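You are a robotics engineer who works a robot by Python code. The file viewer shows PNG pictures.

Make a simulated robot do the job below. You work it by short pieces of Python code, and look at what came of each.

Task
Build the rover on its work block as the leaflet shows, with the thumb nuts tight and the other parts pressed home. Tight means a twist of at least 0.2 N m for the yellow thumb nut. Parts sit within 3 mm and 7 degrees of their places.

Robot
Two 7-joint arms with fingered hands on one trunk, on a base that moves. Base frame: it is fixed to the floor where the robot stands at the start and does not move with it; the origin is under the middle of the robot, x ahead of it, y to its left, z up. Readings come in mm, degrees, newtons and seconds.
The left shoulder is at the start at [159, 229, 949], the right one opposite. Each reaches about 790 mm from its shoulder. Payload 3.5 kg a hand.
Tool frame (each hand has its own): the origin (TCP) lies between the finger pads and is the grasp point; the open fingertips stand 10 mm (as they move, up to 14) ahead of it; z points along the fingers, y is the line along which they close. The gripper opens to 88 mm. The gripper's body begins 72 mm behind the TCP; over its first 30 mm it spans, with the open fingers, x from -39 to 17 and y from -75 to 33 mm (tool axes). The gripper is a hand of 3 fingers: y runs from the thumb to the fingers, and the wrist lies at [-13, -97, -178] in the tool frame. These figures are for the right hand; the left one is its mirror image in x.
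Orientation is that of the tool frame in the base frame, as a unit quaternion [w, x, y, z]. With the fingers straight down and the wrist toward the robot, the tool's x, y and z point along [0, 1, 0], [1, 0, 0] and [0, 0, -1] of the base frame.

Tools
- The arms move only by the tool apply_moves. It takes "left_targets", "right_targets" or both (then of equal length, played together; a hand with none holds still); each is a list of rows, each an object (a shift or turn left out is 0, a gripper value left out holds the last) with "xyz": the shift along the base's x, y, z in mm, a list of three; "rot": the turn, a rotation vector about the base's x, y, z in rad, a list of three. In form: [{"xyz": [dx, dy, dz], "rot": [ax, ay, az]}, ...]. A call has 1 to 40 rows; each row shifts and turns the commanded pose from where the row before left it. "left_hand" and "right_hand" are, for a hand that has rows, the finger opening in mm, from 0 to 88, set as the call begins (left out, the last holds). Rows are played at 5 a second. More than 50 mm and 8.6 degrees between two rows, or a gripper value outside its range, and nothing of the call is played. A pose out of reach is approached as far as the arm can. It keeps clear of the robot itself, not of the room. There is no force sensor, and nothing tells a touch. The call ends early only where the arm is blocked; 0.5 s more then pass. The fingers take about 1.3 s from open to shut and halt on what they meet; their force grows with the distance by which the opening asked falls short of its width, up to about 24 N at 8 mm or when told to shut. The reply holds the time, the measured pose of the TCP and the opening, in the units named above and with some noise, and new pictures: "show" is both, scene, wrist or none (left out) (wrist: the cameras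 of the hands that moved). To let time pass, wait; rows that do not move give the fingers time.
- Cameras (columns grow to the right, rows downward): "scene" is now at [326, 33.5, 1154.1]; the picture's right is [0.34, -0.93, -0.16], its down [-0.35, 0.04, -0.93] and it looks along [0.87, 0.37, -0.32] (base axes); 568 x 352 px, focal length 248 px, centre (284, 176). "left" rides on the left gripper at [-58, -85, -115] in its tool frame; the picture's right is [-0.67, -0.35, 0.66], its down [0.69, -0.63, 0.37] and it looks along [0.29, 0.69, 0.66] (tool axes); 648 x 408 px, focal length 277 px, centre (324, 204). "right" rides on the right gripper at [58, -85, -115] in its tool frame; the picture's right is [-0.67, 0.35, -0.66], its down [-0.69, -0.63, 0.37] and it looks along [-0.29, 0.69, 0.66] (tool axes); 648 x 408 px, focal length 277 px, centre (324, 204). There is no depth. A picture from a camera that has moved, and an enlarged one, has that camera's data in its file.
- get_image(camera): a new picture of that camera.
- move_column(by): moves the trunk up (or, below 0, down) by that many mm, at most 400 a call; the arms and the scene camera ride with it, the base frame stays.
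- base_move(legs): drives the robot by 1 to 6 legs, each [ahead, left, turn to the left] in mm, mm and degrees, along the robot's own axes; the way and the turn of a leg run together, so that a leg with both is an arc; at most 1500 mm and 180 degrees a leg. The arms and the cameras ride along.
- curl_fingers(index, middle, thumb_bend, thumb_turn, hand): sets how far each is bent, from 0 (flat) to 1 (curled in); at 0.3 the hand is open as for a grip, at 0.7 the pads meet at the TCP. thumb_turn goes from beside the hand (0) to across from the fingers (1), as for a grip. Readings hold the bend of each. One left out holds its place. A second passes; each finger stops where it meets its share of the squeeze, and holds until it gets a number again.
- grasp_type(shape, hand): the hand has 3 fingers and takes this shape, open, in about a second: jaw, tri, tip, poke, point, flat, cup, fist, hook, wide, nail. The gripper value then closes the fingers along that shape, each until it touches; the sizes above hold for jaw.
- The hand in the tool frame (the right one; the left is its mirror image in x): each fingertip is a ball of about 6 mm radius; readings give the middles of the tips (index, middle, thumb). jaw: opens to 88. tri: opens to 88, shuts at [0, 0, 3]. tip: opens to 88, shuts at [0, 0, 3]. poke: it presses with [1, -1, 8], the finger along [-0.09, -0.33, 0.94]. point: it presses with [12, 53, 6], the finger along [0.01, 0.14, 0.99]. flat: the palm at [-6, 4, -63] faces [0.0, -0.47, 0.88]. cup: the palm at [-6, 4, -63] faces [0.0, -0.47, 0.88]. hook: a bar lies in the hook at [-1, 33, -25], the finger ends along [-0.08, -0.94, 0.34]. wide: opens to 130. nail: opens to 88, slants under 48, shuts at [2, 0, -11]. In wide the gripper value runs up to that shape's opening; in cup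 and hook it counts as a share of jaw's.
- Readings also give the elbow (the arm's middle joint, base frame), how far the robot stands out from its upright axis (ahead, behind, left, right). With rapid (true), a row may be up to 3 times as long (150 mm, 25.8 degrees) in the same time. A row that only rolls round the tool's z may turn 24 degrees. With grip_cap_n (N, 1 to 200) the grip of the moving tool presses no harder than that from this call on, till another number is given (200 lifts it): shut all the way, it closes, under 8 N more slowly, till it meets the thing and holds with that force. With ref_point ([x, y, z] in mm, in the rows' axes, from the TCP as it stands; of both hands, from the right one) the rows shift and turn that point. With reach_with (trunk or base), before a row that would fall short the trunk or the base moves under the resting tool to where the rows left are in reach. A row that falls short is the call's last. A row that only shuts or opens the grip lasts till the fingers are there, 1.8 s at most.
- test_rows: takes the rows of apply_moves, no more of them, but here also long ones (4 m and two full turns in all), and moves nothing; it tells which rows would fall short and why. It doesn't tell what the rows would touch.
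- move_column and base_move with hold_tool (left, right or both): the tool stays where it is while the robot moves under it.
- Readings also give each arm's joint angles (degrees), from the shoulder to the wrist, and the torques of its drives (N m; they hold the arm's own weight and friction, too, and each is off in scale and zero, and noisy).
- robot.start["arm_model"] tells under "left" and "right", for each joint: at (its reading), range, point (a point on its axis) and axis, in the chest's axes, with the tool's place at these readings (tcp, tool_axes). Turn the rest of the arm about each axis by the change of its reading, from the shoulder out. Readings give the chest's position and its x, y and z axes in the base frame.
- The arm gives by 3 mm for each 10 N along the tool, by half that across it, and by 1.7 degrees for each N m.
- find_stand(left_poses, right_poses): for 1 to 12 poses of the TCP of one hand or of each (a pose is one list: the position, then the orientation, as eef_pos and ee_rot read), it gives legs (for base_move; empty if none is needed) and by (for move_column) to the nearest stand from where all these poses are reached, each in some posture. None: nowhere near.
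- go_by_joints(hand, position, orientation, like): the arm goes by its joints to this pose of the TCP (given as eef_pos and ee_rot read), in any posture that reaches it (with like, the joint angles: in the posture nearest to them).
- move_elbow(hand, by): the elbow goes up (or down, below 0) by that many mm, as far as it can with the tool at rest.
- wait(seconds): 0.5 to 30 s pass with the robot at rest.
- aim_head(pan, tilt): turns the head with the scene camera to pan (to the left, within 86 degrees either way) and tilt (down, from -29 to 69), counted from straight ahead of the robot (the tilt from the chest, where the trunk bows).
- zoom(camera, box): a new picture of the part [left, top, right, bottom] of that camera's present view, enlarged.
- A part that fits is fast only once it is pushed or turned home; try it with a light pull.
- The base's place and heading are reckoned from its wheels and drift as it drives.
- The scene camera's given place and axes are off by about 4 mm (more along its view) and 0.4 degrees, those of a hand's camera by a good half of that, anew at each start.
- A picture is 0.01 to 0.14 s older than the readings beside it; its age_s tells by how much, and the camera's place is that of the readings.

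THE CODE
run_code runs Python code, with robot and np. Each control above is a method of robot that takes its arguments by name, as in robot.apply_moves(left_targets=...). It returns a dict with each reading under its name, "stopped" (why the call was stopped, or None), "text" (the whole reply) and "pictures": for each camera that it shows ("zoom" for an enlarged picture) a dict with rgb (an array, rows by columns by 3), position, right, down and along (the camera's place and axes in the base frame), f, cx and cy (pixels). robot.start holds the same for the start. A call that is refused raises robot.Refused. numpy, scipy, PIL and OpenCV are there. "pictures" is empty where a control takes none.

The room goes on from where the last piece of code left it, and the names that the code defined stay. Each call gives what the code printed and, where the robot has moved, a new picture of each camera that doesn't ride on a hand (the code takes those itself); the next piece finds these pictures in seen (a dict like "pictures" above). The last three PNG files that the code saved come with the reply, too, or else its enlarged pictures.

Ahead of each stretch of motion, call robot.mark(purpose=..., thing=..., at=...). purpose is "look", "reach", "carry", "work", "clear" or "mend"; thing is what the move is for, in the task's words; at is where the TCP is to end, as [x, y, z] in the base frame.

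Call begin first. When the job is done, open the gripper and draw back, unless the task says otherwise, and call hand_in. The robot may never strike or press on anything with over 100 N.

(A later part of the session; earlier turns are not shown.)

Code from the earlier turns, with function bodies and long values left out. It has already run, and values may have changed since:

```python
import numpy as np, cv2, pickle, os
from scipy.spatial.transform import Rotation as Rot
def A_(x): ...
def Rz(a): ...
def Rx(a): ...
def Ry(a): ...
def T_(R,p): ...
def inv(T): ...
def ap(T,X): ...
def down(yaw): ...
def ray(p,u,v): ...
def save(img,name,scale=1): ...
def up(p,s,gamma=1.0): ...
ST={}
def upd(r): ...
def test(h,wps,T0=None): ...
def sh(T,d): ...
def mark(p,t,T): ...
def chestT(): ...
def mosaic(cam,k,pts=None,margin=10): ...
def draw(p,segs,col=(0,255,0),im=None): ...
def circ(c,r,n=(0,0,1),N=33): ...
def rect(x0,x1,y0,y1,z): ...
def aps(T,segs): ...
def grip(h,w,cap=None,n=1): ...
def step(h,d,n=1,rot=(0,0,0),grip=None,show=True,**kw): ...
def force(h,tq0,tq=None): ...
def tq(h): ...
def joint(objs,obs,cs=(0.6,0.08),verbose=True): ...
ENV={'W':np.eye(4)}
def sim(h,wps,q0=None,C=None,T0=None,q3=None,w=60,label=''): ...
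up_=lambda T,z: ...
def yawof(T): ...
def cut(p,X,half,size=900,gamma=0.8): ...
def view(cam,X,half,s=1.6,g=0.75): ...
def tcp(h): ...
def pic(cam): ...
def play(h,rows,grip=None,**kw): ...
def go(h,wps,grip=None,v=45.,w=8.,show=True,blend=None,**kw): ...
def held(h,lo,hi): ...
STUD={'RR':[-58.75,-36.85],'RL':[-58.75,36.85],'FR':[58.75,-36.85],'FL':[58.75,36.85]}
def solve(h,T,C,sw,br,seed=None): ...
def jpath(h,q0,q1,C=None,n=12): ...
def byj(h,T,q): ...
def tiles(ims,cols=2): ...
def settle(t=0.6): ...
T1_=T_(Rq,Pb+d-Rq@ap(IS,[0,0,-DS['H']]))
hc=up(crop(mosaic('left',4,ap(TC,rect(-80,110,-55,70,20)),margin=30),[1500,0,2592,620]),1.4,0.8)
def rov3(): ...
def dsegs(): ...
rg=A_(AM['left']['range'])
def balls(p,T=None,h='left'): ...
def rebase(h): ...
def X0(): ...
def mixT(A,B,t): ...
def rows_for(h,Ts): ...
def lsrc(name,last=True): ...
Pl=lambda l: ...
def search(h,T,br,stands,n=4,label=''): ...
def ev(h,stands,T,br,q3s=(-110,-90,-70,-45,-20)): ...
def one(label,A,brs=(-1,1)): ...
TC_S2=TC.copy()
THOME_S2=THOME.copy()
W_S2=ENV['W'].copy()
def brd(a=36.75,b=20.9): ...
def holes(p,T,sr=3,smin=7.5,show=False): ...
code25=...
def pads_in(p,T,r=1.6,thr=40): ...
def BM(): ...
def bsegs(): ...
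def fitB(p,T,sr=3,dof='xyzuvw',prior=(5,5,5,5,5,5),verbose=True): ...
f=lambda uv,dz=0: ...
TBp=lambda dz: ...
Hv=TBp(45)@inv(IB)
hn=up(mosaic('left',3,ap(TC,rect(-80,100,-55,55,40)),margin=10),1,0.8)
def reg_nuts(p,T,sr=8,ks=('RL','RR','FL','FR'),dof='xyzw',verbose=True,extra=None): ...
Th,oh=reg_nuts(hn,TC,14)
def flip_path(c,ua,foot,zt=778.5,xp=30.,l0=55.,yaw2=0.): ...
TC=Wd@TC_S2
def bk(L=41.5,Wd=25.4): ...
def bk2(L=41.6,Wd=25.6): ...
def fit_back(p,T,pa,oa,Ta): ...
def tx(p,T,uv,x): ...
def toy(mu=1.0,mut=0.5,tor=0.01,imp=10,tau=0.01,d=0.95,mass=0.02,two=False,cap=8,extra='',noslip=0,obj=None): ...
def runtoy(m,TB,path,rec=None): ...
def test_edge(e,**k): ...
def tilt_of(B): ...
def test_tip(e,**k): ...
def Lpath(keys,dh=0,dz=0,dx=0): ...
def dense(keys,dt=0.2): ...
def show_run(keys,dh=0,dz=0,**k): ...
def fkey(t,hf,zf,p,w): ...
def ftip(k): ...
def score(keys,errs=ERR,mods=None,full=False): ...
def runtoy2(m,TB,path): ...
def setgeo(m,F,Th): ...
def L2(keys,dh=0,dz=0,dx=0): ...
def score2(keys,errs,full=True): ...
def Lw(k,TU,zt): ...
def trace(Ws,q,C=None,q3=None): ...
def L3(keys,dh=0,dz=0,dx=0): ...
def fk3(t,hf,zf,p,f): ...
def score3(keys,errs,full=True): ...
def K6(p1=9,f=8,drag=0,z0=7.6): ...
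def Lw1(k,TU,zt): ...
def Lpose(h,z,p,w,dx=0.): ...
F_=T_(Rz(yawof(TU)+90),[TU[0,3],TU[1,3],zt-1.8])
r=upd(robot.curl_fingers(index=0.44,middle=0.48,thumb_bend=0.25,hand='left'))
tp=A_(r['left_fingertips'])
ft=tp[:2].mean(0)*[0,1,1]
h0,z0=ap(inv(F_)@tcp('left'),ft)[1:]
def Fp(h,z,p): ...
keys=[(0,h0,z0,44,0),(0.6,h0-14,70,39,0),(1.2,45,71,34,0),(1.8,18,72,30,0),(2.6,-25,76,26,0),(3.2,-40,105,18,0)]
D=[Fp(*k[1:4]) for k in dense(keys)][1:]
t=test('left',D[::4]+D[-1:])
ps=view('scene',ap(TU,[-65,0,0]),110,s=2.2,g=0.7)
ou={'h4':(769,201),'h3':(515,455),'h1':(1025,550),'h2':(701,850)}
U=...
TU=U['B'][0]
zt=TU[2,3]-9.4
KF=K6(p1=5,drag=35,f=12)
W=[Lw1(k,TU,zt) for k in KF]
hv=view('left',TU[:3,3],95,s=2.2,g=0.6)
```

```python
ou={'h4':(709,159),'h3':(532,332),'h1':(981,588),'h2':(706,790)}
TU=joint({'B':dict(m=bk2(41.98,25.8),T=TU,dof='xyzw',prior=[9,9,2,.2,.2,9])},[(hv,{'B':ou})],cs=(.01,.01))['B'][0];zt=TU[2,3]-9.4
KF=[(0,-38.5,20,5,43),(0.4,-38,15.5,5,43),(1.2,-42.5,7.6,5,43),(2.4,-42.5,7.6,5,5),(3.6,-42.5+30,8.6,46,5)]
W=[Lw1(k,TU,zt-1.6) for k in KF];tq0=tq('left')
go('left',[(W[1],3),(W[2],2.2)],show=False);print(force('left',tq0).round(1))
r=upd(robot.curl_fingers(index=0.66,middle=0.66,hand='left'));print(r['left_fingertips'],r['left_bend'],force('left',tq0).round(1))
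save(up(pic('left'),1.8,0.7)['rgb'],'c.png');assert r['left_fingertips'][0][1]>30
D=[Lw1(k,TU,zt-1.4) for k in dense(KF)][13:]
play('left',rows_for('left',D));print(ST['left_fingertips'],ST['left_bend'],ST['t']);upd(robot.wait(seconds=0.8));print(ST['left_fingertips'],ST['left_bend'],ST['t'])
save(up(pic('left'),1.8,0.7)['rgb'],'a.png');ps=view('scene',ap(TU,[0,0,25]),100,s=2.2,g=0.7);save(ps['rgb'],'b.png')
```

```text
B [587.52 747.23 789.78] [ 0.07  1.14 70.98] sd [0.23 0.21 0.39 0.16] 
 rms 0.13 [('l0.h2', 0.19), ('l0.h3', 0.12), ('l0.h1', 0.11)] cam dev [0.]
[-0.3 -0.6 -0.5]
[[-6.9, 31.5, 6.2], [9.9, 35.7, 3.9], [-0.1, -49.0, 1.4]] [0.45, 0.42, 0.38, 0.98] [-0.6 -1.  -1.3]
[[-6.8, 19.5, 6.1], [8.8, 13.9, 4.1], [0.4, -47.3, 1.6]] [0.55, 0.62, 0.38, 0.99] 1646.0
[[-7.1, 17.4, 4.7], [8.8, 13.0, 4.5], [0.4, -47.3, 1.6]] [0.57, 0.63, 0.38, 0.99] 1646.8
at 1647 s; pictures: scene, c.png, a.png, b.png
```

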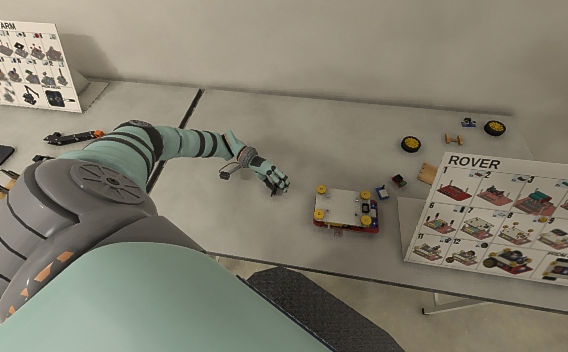

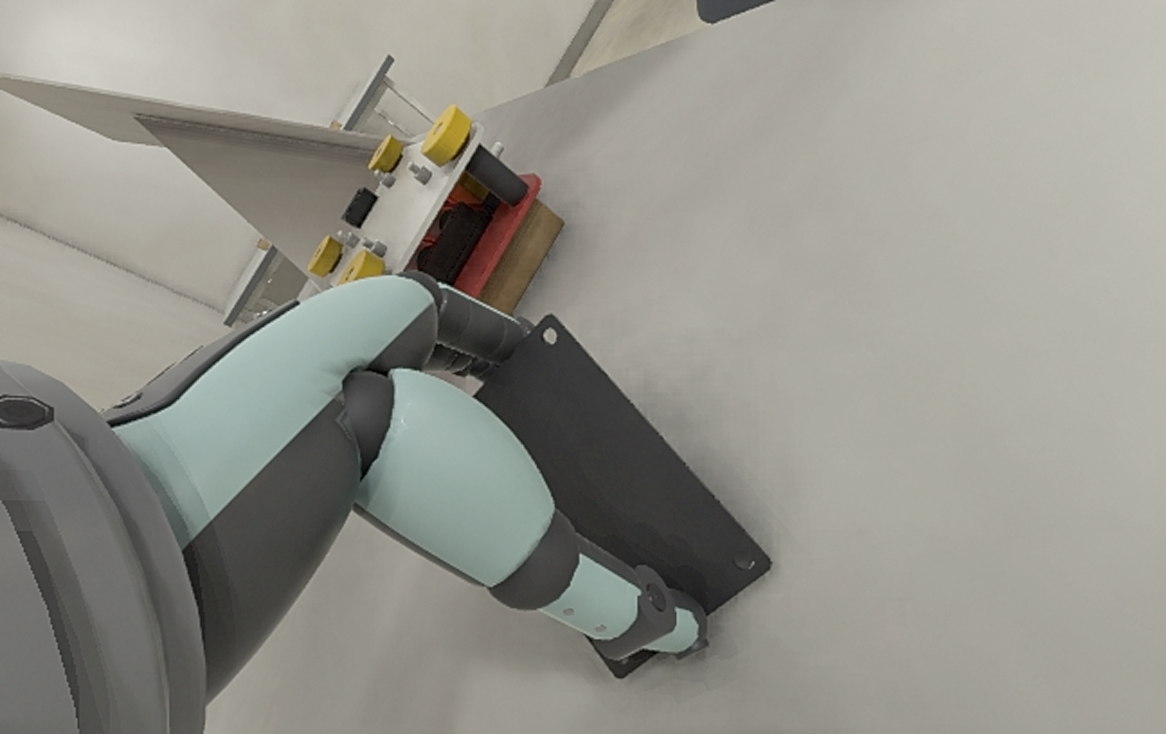

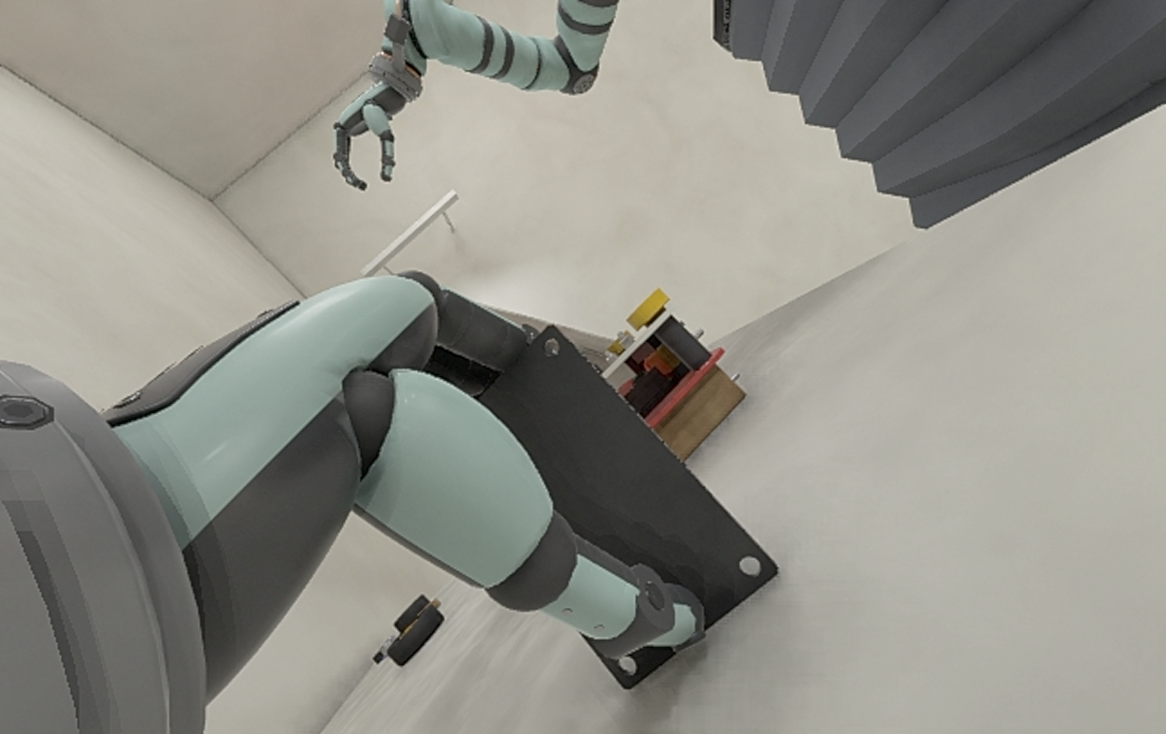

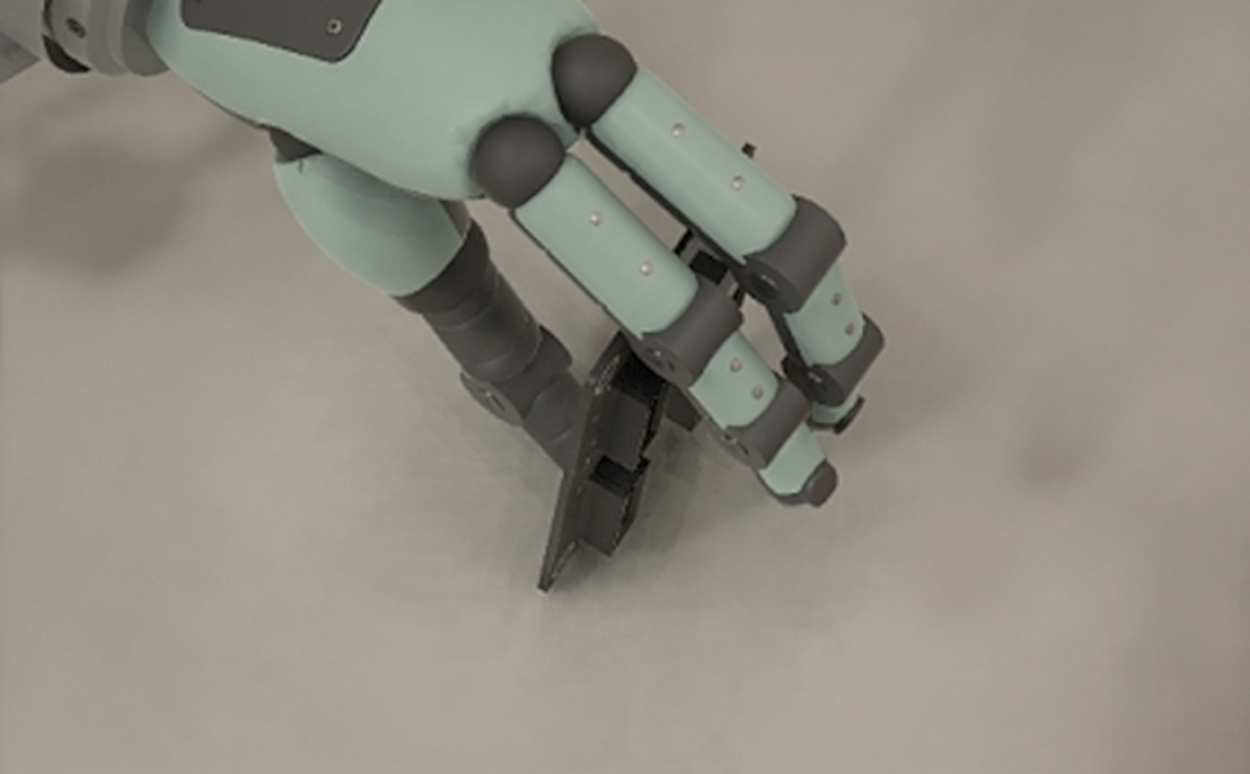

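```python
F_=T_(Rz(yawof(TU)+90),[TU[0,3],TU[1,3],zt-1.4]);tp=A_(ST['left_fingertips']);ft=tp[:2].mean(0)*[0,1,1];h0,z0=ap(inv(F_)@tcp('left'),ft)[1:];print(h0,z0)
keys=[(0,h0,z0,46,0),(0.4,h0-5,z0+8,45,0),(1.2,h0-35,z0+12,42,0),(2.0,h0-70,z0+12,38,0),(2.8,h0-110,z0+14,32,0),(3.2,h0-122,z0+36,26,0)]
D=[Fp(*k[1:4]) for k in dense(keys)][1:];print([ap(inv(F_)@T,tp[2]).round(0)[1:].tolist() for T in D[::3]])
t=test('left',D[::4]+D[-1:]);assert 'every row' in t['text']
play('left',rows_for('left',D));settle(0.2)
save(up(pic('left'),1.8,0.7)['rgb'],'a.png');ps=view('scene',ap(TU,[50,0,0]),110,s=2.2,g=0.7);save(ps['rgb'],'b.png')
```

```text
35.798144057421204 53.43178872863085
[[-13.0, 15.0], [-32.0, 23.0], [-57.0, 27.0], [-85.0, 29.0], [-118.0, 35.0], [-144.0, 65.0]]
every row is in reach
left fingertips at the last pose, as now bent (base frame): [[607.0, 828.0, 870.0], [624.0, 827.0, 868.0], [634.0, 882.0, 845.0]]
at 1650 s; pictures: scene, a.png, b.png
```

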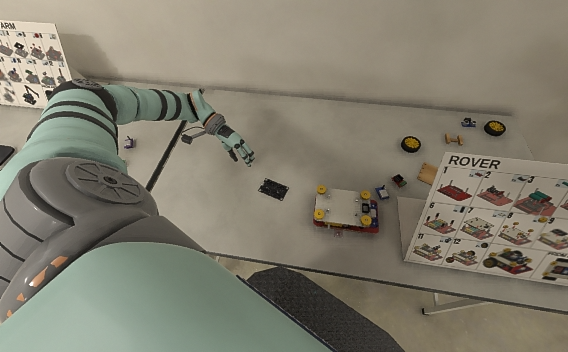

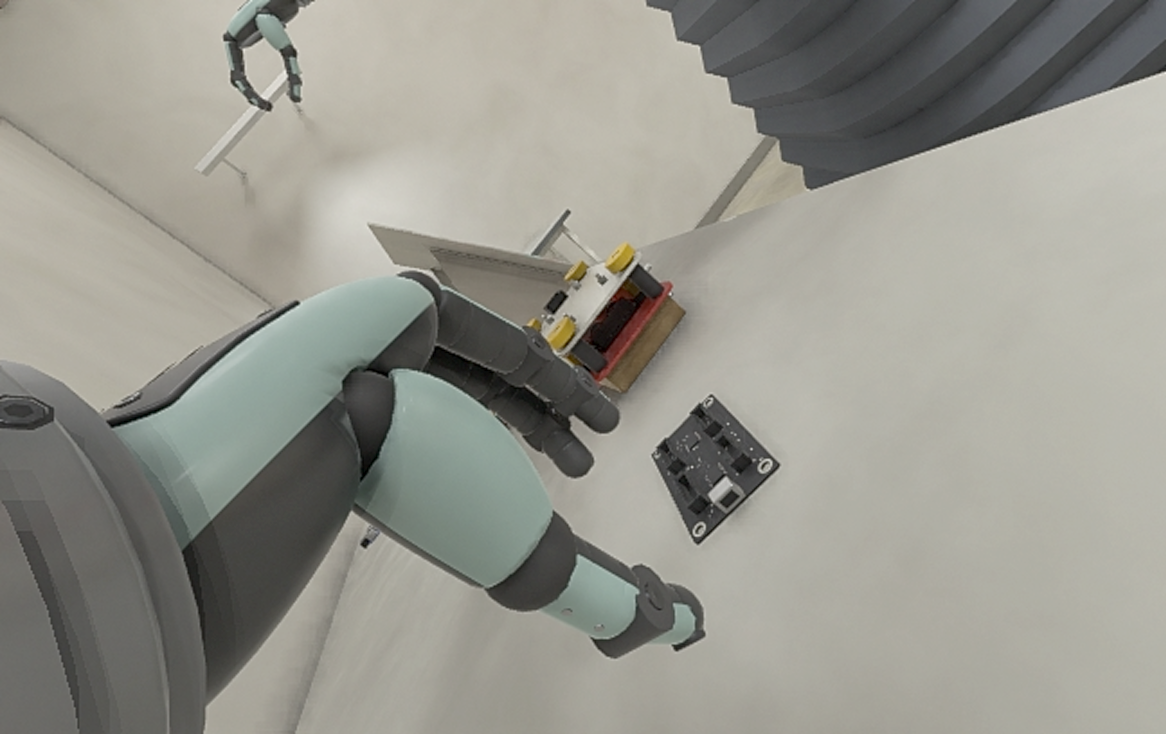

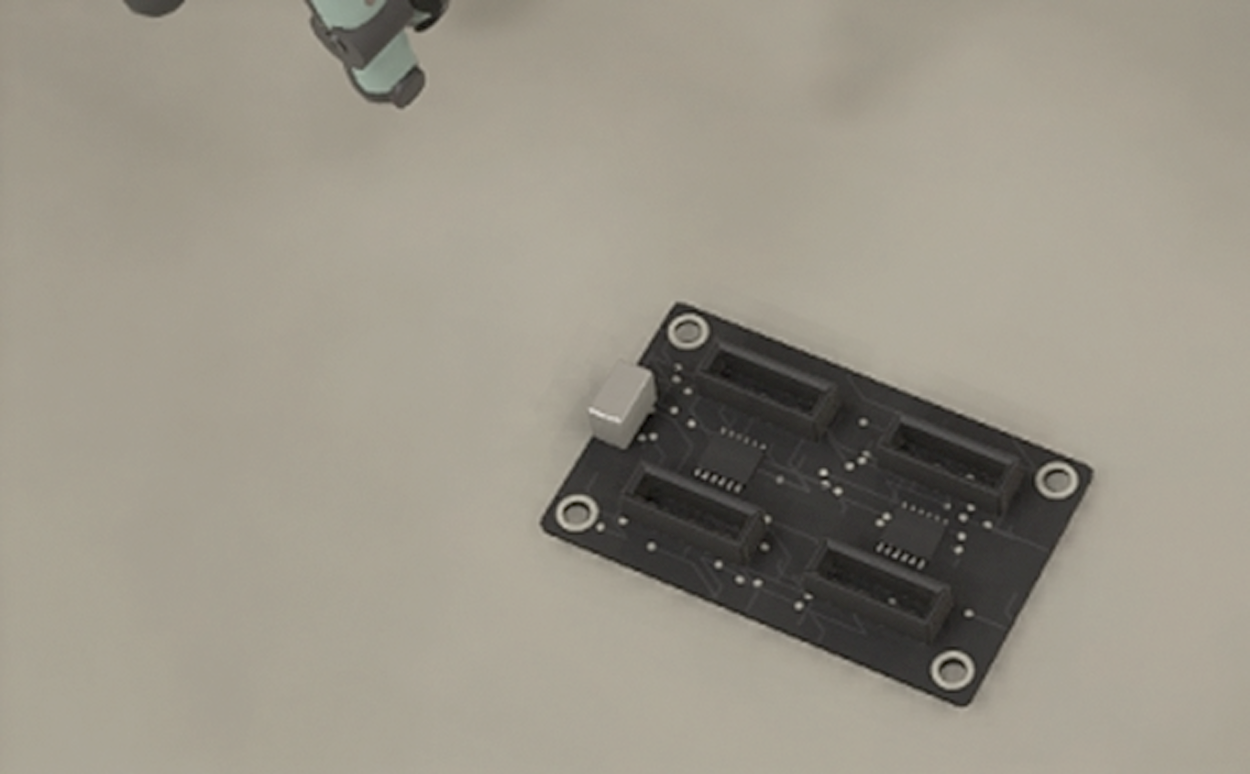

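```python
GA=([(6,3.3),(13.2,-8),(18.5,-27),(14,-65)],[(6.3,3),(14.5,-16),(24,-50)])
def test_A(X0,hz,cap,yaw=0,w=28,T=14,**k):
    m=setgeo(toy(cap=cap,**k),*GA);TBt=T_(np.eye(3),[0,0,1.8]);G=T_(Rz(yaw)@down(90),[X0,0,1.8+hz+3.1])
    o=runtoy(m,TBt,[(0,G,46),(0.5,G,w),(1,G,w),(2,up_(G,80),w)]+[(t,up_(G,80),w) for t in range(3,T+2)])
    tl=lambda B:int(round(180-tilt_of(B)))
    lost=next((t for t,B,H_,w_ in o[2:] if B[2,3]<50),99);return '%d:%d/%d'%(lost,tl(o[5][1]),tl(o[10][1]))
print(down(90)[:,0])
for X0 in (-12.5,-8,1,14,):
    for cap in (3,8): print('X0',X0,'cap',cap,[test_A(X0,hz,cap) for hz in (5.8,6.5,7,7.5,8.2)],[test_A(X0,hz,cap,imp=5) for hz in (5.8,7)])
```

```text
[-1.  0.  0.]
X0 -12.5 cap 3 ['99:2/3', '13:1/3', '5:0/0', '3:0/0', '2:0/0'] ['11:3/9', '3:0/0']
X0 -12.5 cap 8 ['99:1/3', '14:1/2', '3:0/0', '2:0/0', '2:0/0'] ['10:2/0', '2:0/0']
X0 -8 cap 3 ['99:1/3', '15:1/3', '5:0/0', '3:0/0', '3:0/0'] ['10:3/6', '3:0/0']
X0 -8 cap 8 ['99:2/3', '13:1/3', '3:0/0', '2:0/0', '2:0/0'] ['9:3/0', '3:0/0']
X0 1 cap 3 ['99:0/2', '99:0/3', '10:1/0', '6:3/0', '4:0/0'] ['10:2/0', '6:9/0']
X0 1 cap 8 ['99:0/3', '99:0/4', '9:2/0', '6:3/0', '4:0/0'] ['10:2/0', '6:10/0']
X0 14 cap 3 ['99:2/5', '99:2/5', '5:0/0', '3:0/0', '2:0/0'] ['12:5/12', '3:0/0']
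X0 14 cap 8 ['99:3/6', '14:2/5', '3:0/0', '2:0/0', '2:0/0'] ['10:5/0', '3:0/0']
at 1650 s; pictures: none, as the robot has not moved
```

```python
osb={'hRL':(688,331),'hRR':(577,512),'hFL':(1056,480),'hFR':(952,670)}
TB=joint({'B':dict(m=BM(),T=T_(Rz(-100),[600,765,781]),dof='xyzw',prior=[19,19,1,1,1,19])},[(ps,{'B':osb})],cs=(.01,.01))['B'][0]
def A_grip(TB,hz,X0=-13.): R=down(yawof(TB)+90);return T_(R,ap(TB,[X0,0,hz])-R@A_([0,0,3.2]))
G0=A_grip(TB,6);Pl0=A_grip(TC@T_(np.eye(3),[-1.15,0,41.4]),6);C=chestT()
Ws=[G0,up_(G0,80),up_(Pl0,25),Pl0]
for sw in (0,10,20):
    m,q2=solve('left',up_(G0,75),C,sw,-1);Q=trace(Ws,q2,C);print(sw,q2.round(),np.minimum(Q-rg[:,0],rg[:,1]-Q).min(0).round(),Q[-1].round())
m,q2=solve('left',up_(G0,75),C,8,-1);o=jpath('left',A_(ST['left_joint angles']),q2);sim('left',Ws,q0=q2,w=36)
```

```text
B [594.45 757.44 780.86] [   0.      0.   -101.99] sd [0.34 0.51 0.92 0.2 ] 
 rms 0.07 [('s0.hRR', 0.09), ('s0.hFL', 0.08), ('s0.hRL', 0.04)] cam dev [0.]
0 [ 14.  72. -45. 126.  38. -72.  96.] [ 75.  41. 102.  17. 121.  28.  48.] [  21.   18.  -45.  113.   35. -128.  118.]
10 [ 26.  77. -60. 126.  35. -69. 105.] [ 85.  53.  87.  17. 105.  28.  27.] [  35.   30.  -60.  113.   52. -129.  139.]
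20 [ 41.  81. -79. 127.  32. -66. 115.] [100.  59.  68.  16.  96.  39.  13.] [  53.   36.  -79.  114.   62. -122.  155.]
jpath leaf/wall/table [328. 273.  88.] tcp [[617.0, 842.0, 867.0], [653.0, 775.0, 854.0], [674.0, 740.0, 857.0], [656.0, 742.0, 858.0], [597.0, 770.0, 865.0]] max tilt 26.0 min z 854.0
 q [ 17.  66. -57. 114.  24. -63.  99.] err 0 margin 23(j4) leaf/wall/table [326. 378.  39.] elbow [ 411. 1038. 1102.]
 q [ 24.  77. -57. 127.  37. -70. 103.] err 0 margin 17(j4) leaf/wall/table [326. 378.  79.] elbow [ 428. 1054. 1163.]
 q [  35.   29.  -57.  117.   57. -136.  141.] err 0 margin 16(j4) leaf/wall/table [130. 395. 122.] elbow [ 458.  855. 1015.]
 q [  32.   28.  -57.  113.   49. -130.  135.] err 0 margin 31(j4) leaf/wall/table [123. 447. 109.] elbow [ 443.  857. 1003.]
at 1650 s; pictures: none, as the robot has not moved
```

```python
mark('reach','main board',G0);byj('left',up_(G0,75),q2);t=test('left',Ws);assert 'every row' in t['text']
go('left',[(up_(G0,14),18)],grip=41,grip_cap_n=5,show=False);settle(0.3);rebase('left');print(ST['left_fingertips'])
p=view('left',ap(TB,[12,0,0]),64,s=2.2,g=0.6);TB,oo=fitB(p,TB,sr=4,dof='xyzw');print(ap(inv(TB)@tcp('left'),A_(ST['left_fingertips'])).round(1));save(draw(p,aps(TB,bsegs())+balls(p)),'a.png')
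hc=up(mosaic('left',3,ap(TC,rect(-80,100,-55,55,40)),margin=10),1,0.8);Th,oh=reg_nuts(hc,TC,6);save(cv2.resize(draw(hc,aps(Th,dsegs())),(1296,816)),'b.png')
```

```text
left at [597.2 769.7 864.5] e [ 0.1 -0.5 -0.6] [ 0.1 -0.2 -0.2] w 49.2 q [ 21.  76. -55. 127.  35. -70. 103.] sw 7 t 1653.3 
every row is in reach
left fingertips at the last pose, as now bent (base frame): [[568.0, 562.0, 856.0], [559.0, 578.0, 857.0], [503.0, 564.0, 860.0]]
[[-5.8, 26.4, 3.0], [8.6, 25.9, 2.8], [-0.8, -27.7, 2.1]]
B [594.44 756.78 782.01] [   0.      0.   -101.99] sd [0.07 0.11 0.17 0.07] 
 rms 0.04 [('l0.hFL', 0.11), ('l0.hRL', 0.1), ('l0.p1', 0.04)] cam dev [0.]
3 holes 22 pads
[[ -8.3  27.1  19.5]
 [-22.7  26.5  19.7]
 [-13.2 -27.   20.4]]
[]
Traceback (most recent call last):
  File "code598", line 4, in <module>
    hc=up(mosaic('left',3,ap(TC,rect(-80,100,-55,55,40)),margin=10),1,0.8);Th,oh=reg_nuts(hc,TC,6);save(cv2.resize(draw(hc,aps(Th,dsegs())),(1296,816)),'b.png')
                                                                                 ~~~~~~~~^^^^^^^^^
  File "code565", line 14, in reg_nuts
    return joint({'C':dict(m=M,T=T,dof=dof,prior=[20,20,1.5,.5,.5,5])},[(p,{'C':o})],cs=(.01,.01),verbose=verbose)['C'][0],o
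           ~~~~~^^^^^^^^^^^^^^^^^^^^^^^^^^^^^^^^^^^^^^^^^^^^^^^^^^^^^^^^^^^^^^^^^^^^^^^^^^^^^^^^^^^^^^^^^^^^^^^^^^
ValueError: need at least one array to concatenate
at 1655 s; pictures: scene, a.png
```

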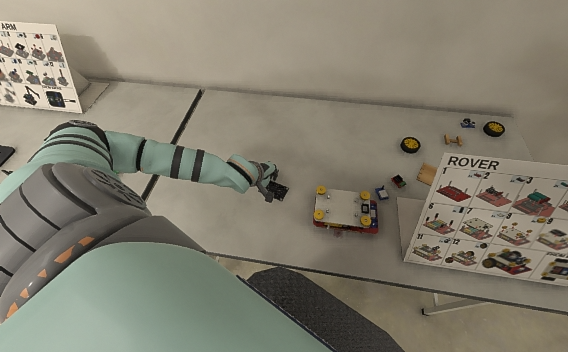

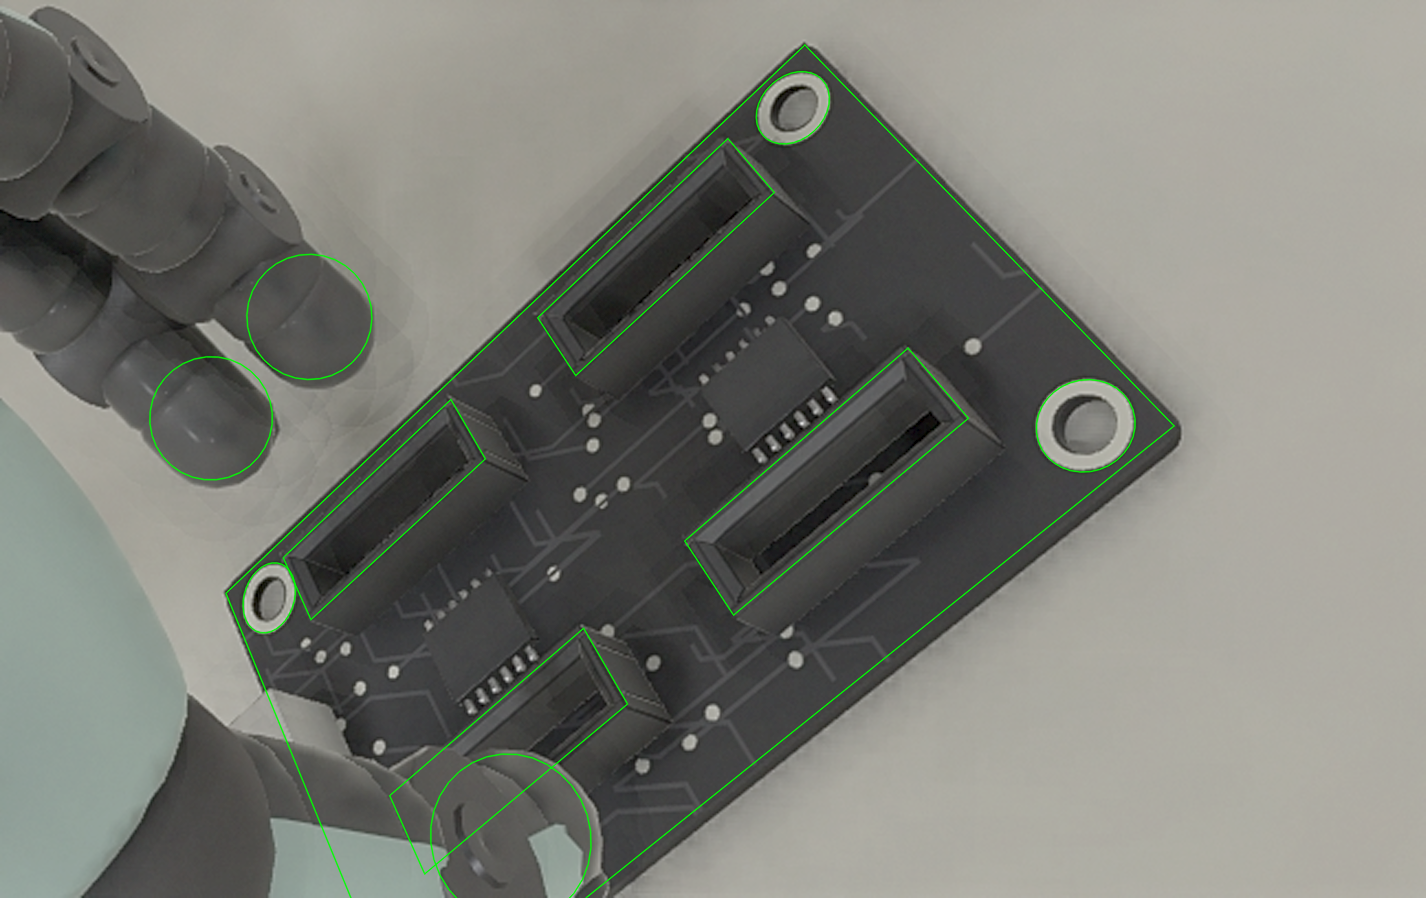

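```python
ps=view('scene',ap(TC,[5,0,25]),125,s=2.2,g=0.85);Ts,os_=reg_nuts(ps,TC,5);save(draw(ps,aps(Ts,dsegs())),'a.png')
M=rov3();print({k:np.round(v,2).tolist() for k,v in M.items() if k[0]=='d' and np.ndim(v)==1})
Wd=T_(Rz(yawof(Ts)),np.r_[Ts[:2,3],0])@inv(T_(Rz(yawof(TC_S2)),np.r_[TC_S2[:2,3],0]));ENV['W']=Wd@W_S2;TC=Wd@TC_S2;THOME=Wd@THOME_S2
code25+='''
def boxview(cam,pts,margin=14,s=2.2,g=0.7):
    p0=dict(_CAMS[cam]);Tc=CMD[cam]@MOUNT[cam]@dT(CAL[cam]) if cam in CMD else None
    return None
'''
code25=code25[:code25.index('\ndef boxview')]
lsrc('zoomat');lsrc('camT');lsrc('settle');lsrc('step')
# how the deck's pins lie against the nuts, from the earlier hand picture
Tn,_=reg_nuts(hn,T_(Rz(-85.01),[551.89,553.61,808.97]),3)
ims=[cut(hn,ap(Tn,M[k]),8,400,0.9) for k in ('dpfL','dpfR','dprR')]
save(tiles([draw(q,aps(Tn,[A_(circ(M[k],1.9)),A_(circ(A_(M[k])-[0,0,4.9],3.7))])) for q,k in zip(ims,('dpfL','dpfR','dprR'))],3),'b.png')
```

```text
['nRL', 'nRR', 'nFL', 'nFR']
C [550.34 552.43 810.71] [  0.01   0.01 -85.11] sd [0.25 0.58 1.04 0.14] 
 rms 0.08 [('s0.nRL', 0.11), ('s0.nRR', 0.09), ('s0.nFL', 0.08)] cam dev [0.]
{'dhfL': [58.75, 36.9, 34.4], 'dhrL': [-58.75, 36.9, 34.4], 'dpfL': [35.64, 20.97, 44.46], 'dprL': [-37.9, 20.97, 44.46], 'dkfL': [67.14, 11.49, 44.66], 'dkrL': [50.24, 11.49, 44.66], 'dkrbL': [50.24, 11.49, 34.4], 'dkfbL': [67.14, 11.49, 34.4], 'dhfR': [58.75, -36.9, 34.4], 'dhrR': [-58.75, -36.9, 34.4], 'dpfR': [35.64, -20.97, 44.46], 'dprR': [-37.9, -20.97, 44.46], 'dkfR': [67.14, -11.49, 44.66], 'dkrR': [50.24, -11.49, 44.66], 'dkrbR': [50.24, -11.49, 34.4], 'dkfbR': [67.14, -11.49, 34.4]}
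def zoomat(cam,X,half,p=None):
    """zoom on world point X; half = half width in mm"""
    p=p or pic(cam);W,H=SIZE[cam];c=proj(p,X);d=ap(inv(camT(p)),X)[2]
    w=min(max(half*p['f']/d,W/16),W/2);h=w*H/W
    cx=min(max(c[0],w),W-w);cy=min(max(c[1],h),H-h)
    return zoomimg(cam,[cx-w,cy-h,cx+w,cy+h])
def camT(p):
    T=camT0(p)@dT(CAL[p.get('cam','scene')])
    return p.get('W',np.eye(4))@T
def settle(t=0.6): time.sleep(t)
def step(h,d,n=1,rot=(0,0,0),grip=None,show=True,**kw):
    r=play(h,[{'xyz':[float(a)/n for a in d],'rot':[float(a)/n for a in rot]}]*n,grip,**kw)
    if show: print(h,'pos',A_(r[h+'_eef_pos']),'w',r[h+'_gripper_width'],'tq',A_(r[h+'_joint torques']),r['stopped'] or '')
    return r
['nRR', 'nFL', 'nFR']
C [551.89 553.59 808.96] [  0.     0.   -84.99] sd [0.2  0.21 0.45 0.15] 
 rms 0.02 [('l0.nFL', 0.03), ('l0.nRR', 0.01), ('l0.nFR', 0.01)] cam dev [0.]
at 1655 s; pictures: a.png, b.png
```

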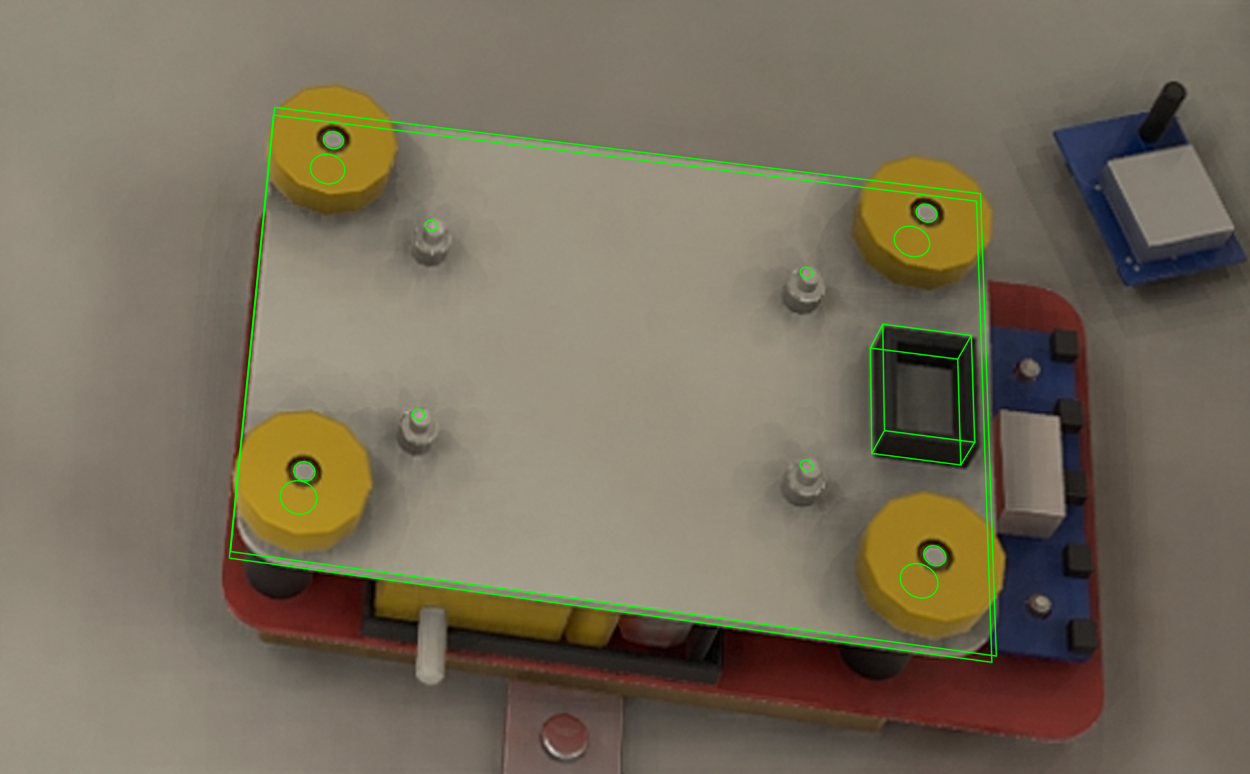

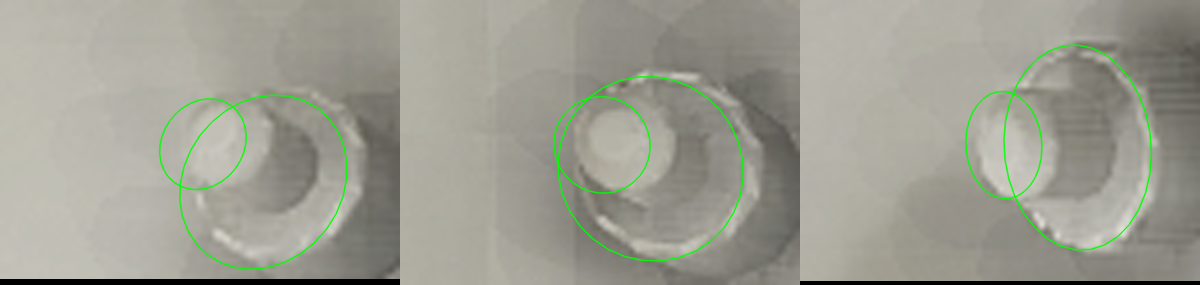

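```python
ks=('dpfL','dpfR','dprR','dprL');m6=mosaic('scene',6,[ap(Ts,M[k]) for k in ks]+[ap(Ts,STUD[k]+[46]) for k in STUD],margin=10)
Ts6,_=reg_nuts(m6,Ts,2);cs_=[cut(m6,ap(Ts6,M[k]),8,400,0.9) for k in ks]
save(tiles([draw(q,aps(Ts6,[A_(circ(M[k],1.1))])) for q,k in zip(cs_,ks)],4),'a.png');save(tiles([q['rgb'] for q in ims],3),'b.png');print(ims[0]['rgb'].shape,cs_[0]['rgb'].shape)
```

```text
['nRL', 'nRR', 'nFL', 'nFR']
C [550.31 552.46 810.89] [  0.01   0.01 -85.1 ] sd [0.41 0.8  1.33 0.29] 
 rms 0.08 [('s0.nRL', 0.1), ('s0.nRR', 0.08), ('s0.nFR', 0.06)] cam dev [0.]
(279, 400, 3) (278, 400, 3)
at 1655 s; pictures: a.png, b.png
```

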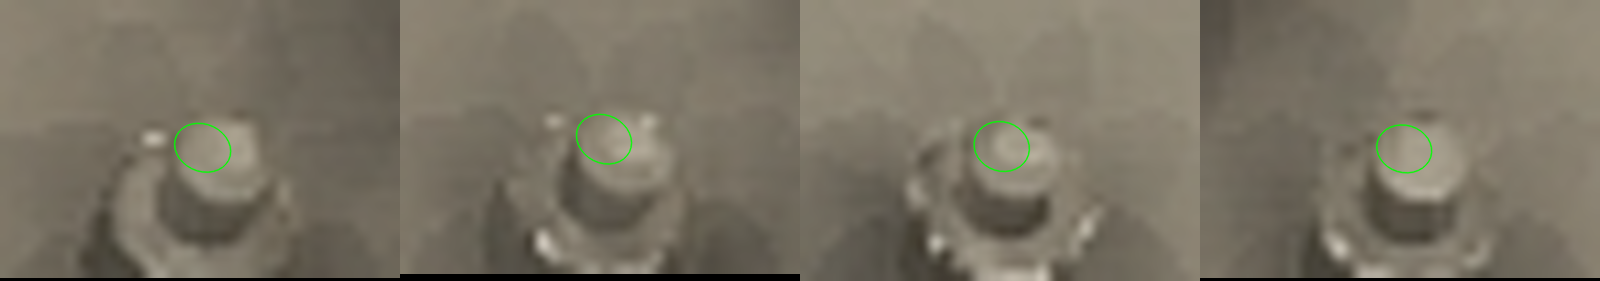

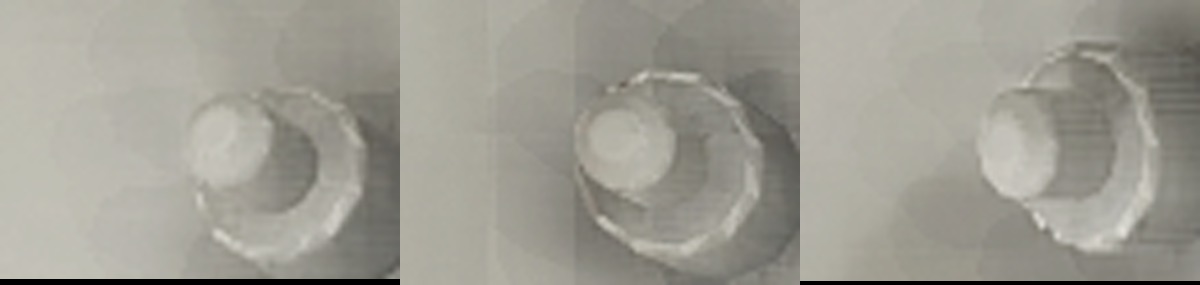

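```python
def ray_in(p,uv,T): o,d=ray(p,*uv);return ap(inv(T),o),T[:3,:3].T@d
def tri2(rs):
    A=np.zeros((3,3));b=np.zeros(3)
    for o,d in rs: P=np.eye(3)-np.outer(d,d);A+=P;b+=P@o
    return np.linalg.solve(A,b)
for k,q,uv,q2,uv2 in zip(ks,ims,((229,141),(226,146),(219,145)),cs_,((217,160),(222,152),(210,157))):
    a=ray_in(q,uv,Tn);b=ray_in(q2,uv2,Ts6);print(k,tri2([a,b]).round(2),[(o+d*(43.7-o[2])/d[2]).round(2)[:2].tolist() for o,d in (a,b)])
o,d=ray_in(cs_[3],(216,160),Ts6);print((o+d*(43.7-o[2])/d[2]).round(2))
```

```text
dpfL [36.38 20.91 43.56] [[36.39, 20.72], [36.37, 20.92]]
dpfR [ 36.35 -21.58  44.59] [[36.22, -21.31], [36.53, -21.05]]
dprR [-37.51 -21.19  44.06] [[-37.73, -21.06], [-37.47, -21.0]]
[-37.33  20.95  43.7 ]
at 1655 s; pictures: none, as the robot has not moved
```

```python
BOFF=T_(np.eye(3),[-0.55,-0.1,41.4])
def inhandB(IB,half=64,c=(14,0,0),sr=3,g=0.6):
    p=view('left',ap(tcp('left')@IB,c),half,s=1.6,g=g);T1,oo=fitB(p,tcp('left')@IB,sr=sr,verbose=False);I=inv(tcp('left'))@T1
    tp=ap(inv(I),A_(ST['left_fingertips']));e=Rot.from_matrix((T1)[:3,:3]).as_euler('xyz',degrees=True)
    print('t %.1f pts %d tips'%(ST['t'],len(oo)),tp.round(1).tolist(),'roll/pitch',e[:2].round(1),'w',ST['left_gripper_width']);return I,p,tp,e,len(oo)
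G0=A_grip(TB,5.2,-12.5);tq0=tq('left');mark('reach','main board',G0)
go('left',[(up_(G0,3),6),(G0,2)],grip=39,show=False);settle(0.2);print(force('left',tq0).round(1))
IB,p,tp,e,n=inhandB(inv(tcp('left'))@TB);save(draw(up(p,1.4,1),aps(tcp('left')@IB,bsegs())+balls(p)),'a.png')
```

```text
[-1.1  0.6  0.1]
t 1656.2 pts 25 tips [[-6.9, 26.6, 7.2], [-21.3, 26.1, 7.4], [-11.9, -27.5, 8.0]] roll/pitch [-0.1  0.1] w 39.8
at 1656 s; pictures: scene, a.png
```

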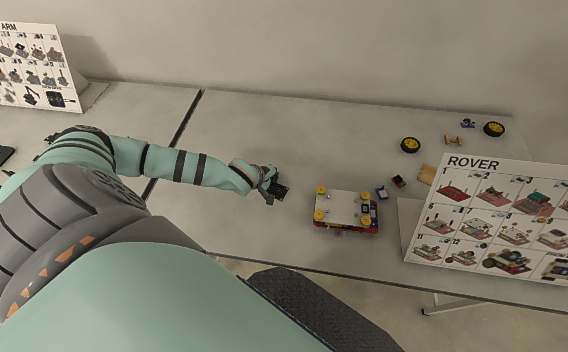

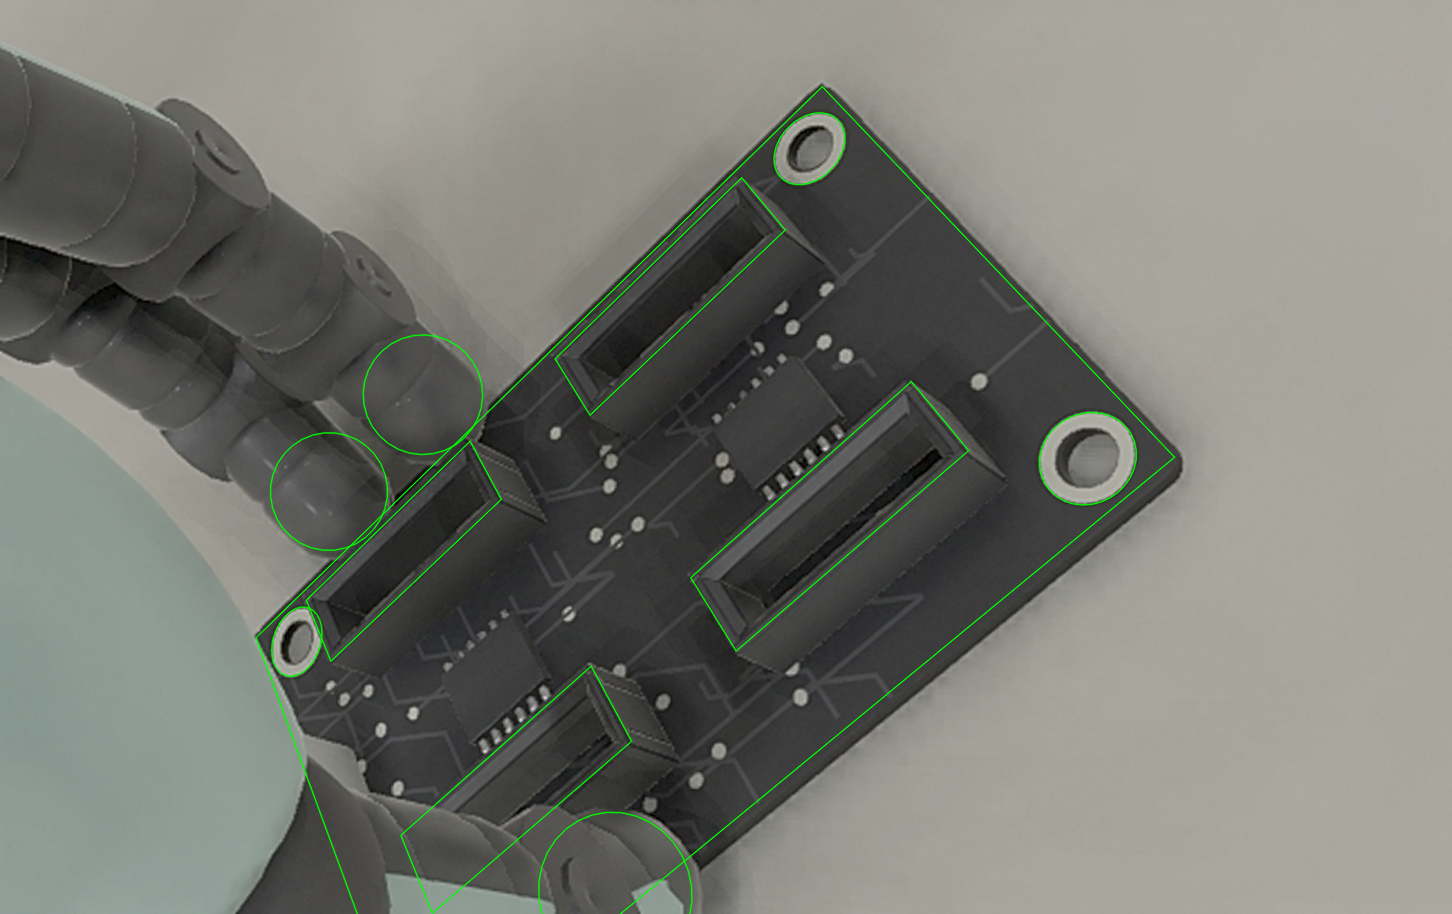

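```python
step('left',A_([0,0,-2.4])-TB[:3,0]*0.8+TB[:3,1]*0.4,1,show=False);settle(0.2);print(force('left',tq0).round(1))
IB,p,tp,e,n=inhandB(IB@T_(np.eye(3),[0.8,-0.4,2.0]))
```

```text
[ 0.7  0.4 -7.1]
t 1656.7 pts 23 tips [[-7.2, 27.5, 6.4], [-21.9, 26.3, 5.9], [-12.6, -25.7, 6.3]] roll/pitch [-0.4  0. ] w 40.1
at 1657 s; pictures: scene, 4180_zoom.png
```

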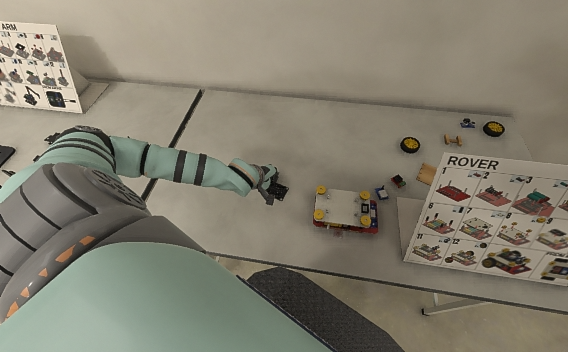

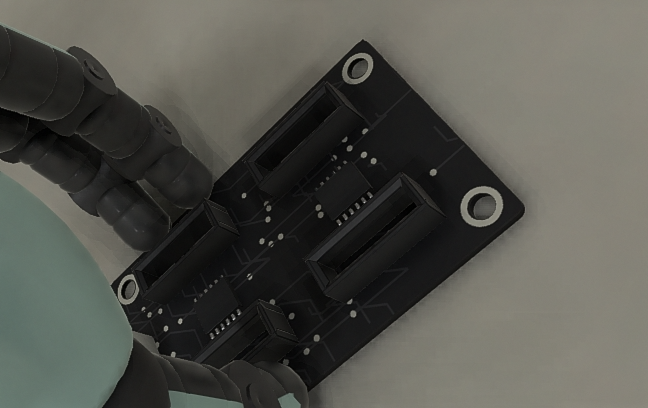

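```python
def both_fit(IB,Tc,half=72):
    p=view('left',ap(Tc,[42,0,46]),half,s=1.8,g=0.7);T1,oo=fitB(p,tcp('left')@IB,sr=2.5,verbose=False);I=inv(tcp('left'))@T1
    Tc2,o=reg_nuts(p,Tc,5,ks=('FL','FR'),verbose=False);E=inv(Tc2@BOFF)@T1;e=Rot.from_matrix(E[:3,:3]).as_euler('xyz',degrees=True)
    print('t %.1f pts %d nuts %d off'%(ST['t'],len(oo),len(o)),E[:3,3].round(2),e.round(2),'tips z',ap(inv(I),A_(ST['left_fingertips']))[:,2].round(1),'chassis',Tc2[:3,3].round(1));return I,Tc2,p,E,len(oo),len(o)
play('left',[{'xyz':[0,0,0.45]}]*2+[{'xyz':[0,0,0.01]}],grip=28,grip_cap_n=8);print(ST['left_gripper_width'],ST['left_fingertips'],force('left',tq0).round(1))
held('left',31,36.5);G1=tcp('left')
mark('carry','main board',TC@BOFF@inv(IB));go('left',[(up_(G1,3),3),(up_(G1,10),7)],show=False);held('left',31,36.5)
IB,p,tp,e,n=inhandB(IB);p1=p
if n<12 or tp[:,2].max()>7.4 or np.abs(e[:2]).max()>7:
    go('left',[(up_(G1,0.5),5)],show=False);grip('left',40,8);raise RuntimeError('poor grip; set back')
TCa=sh(TC,[0,-0.6,1.2]);Hv=up_(TCa@BOFF@inv(IB),15);T1_=tcp('left')
mid_=mixT(T1_,Hv,0.25);mid_[2,3]=Hv[2,3]+2;mid2=mixT(T1_,Hv,0.7);mid2[2,3]=Hv[2,3]+12
go('left',[(sh(T1_,[-2,-8,45]),25),(mid_,30),(mid2,35),(Hv,22)],show=False,blend=0);held('left',31,36.5)
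IB,TCa,p,E,n,k=both_fit(IB,TCa);p2=p
if n>=12 and k==2:
    go('left',[(up_(TCa@BOFF@inv(IB),6.8),5)],show=False);IB,TCa,p,E,n,k=both_fit(IB,TCa)
save(draw(p,aps(tcp('left')@IB,bsegs())+aps(TCa,dsegs())),'a.png');save(p['rgb'],'b.png')
```

```text
35.9 [[-4.6, 23.6, 3.3], [9.2, 22.5, 2.2], [0.1, -25.4, 1.6]] [ 0.2  0.2 -3.6]
t 1658.4 pts 23 tips [[-7.7, 25.4, 5.8], [-21.5, 23.9, 7.0], [-11.6, -22.8, 7.5]] roll/pitch [-0.5 -0.5] w 35.5
width 39.4 tips [[-5.1, 26.4, 2.6], [9.1, 24.8, 2.5], [0.1, -26.7, 3.0]] pos [596.5, 769.0, 790.1] None
Traceback (most recent call last):
  File "code604", line 10, in <module>
    go('left',[(up_(G1,0.5),5)],show=False);grip('left',40,8);raise RuntimeError('poor grip; set back')
                                                              ^^^^^^^^^^^^^^^^^^^^^^^^^^^^^^^^^^^^^^^^^
RuntimeError: poor grip; set back
at 1660 s; pictures: scene, 4186_zoom.png
```

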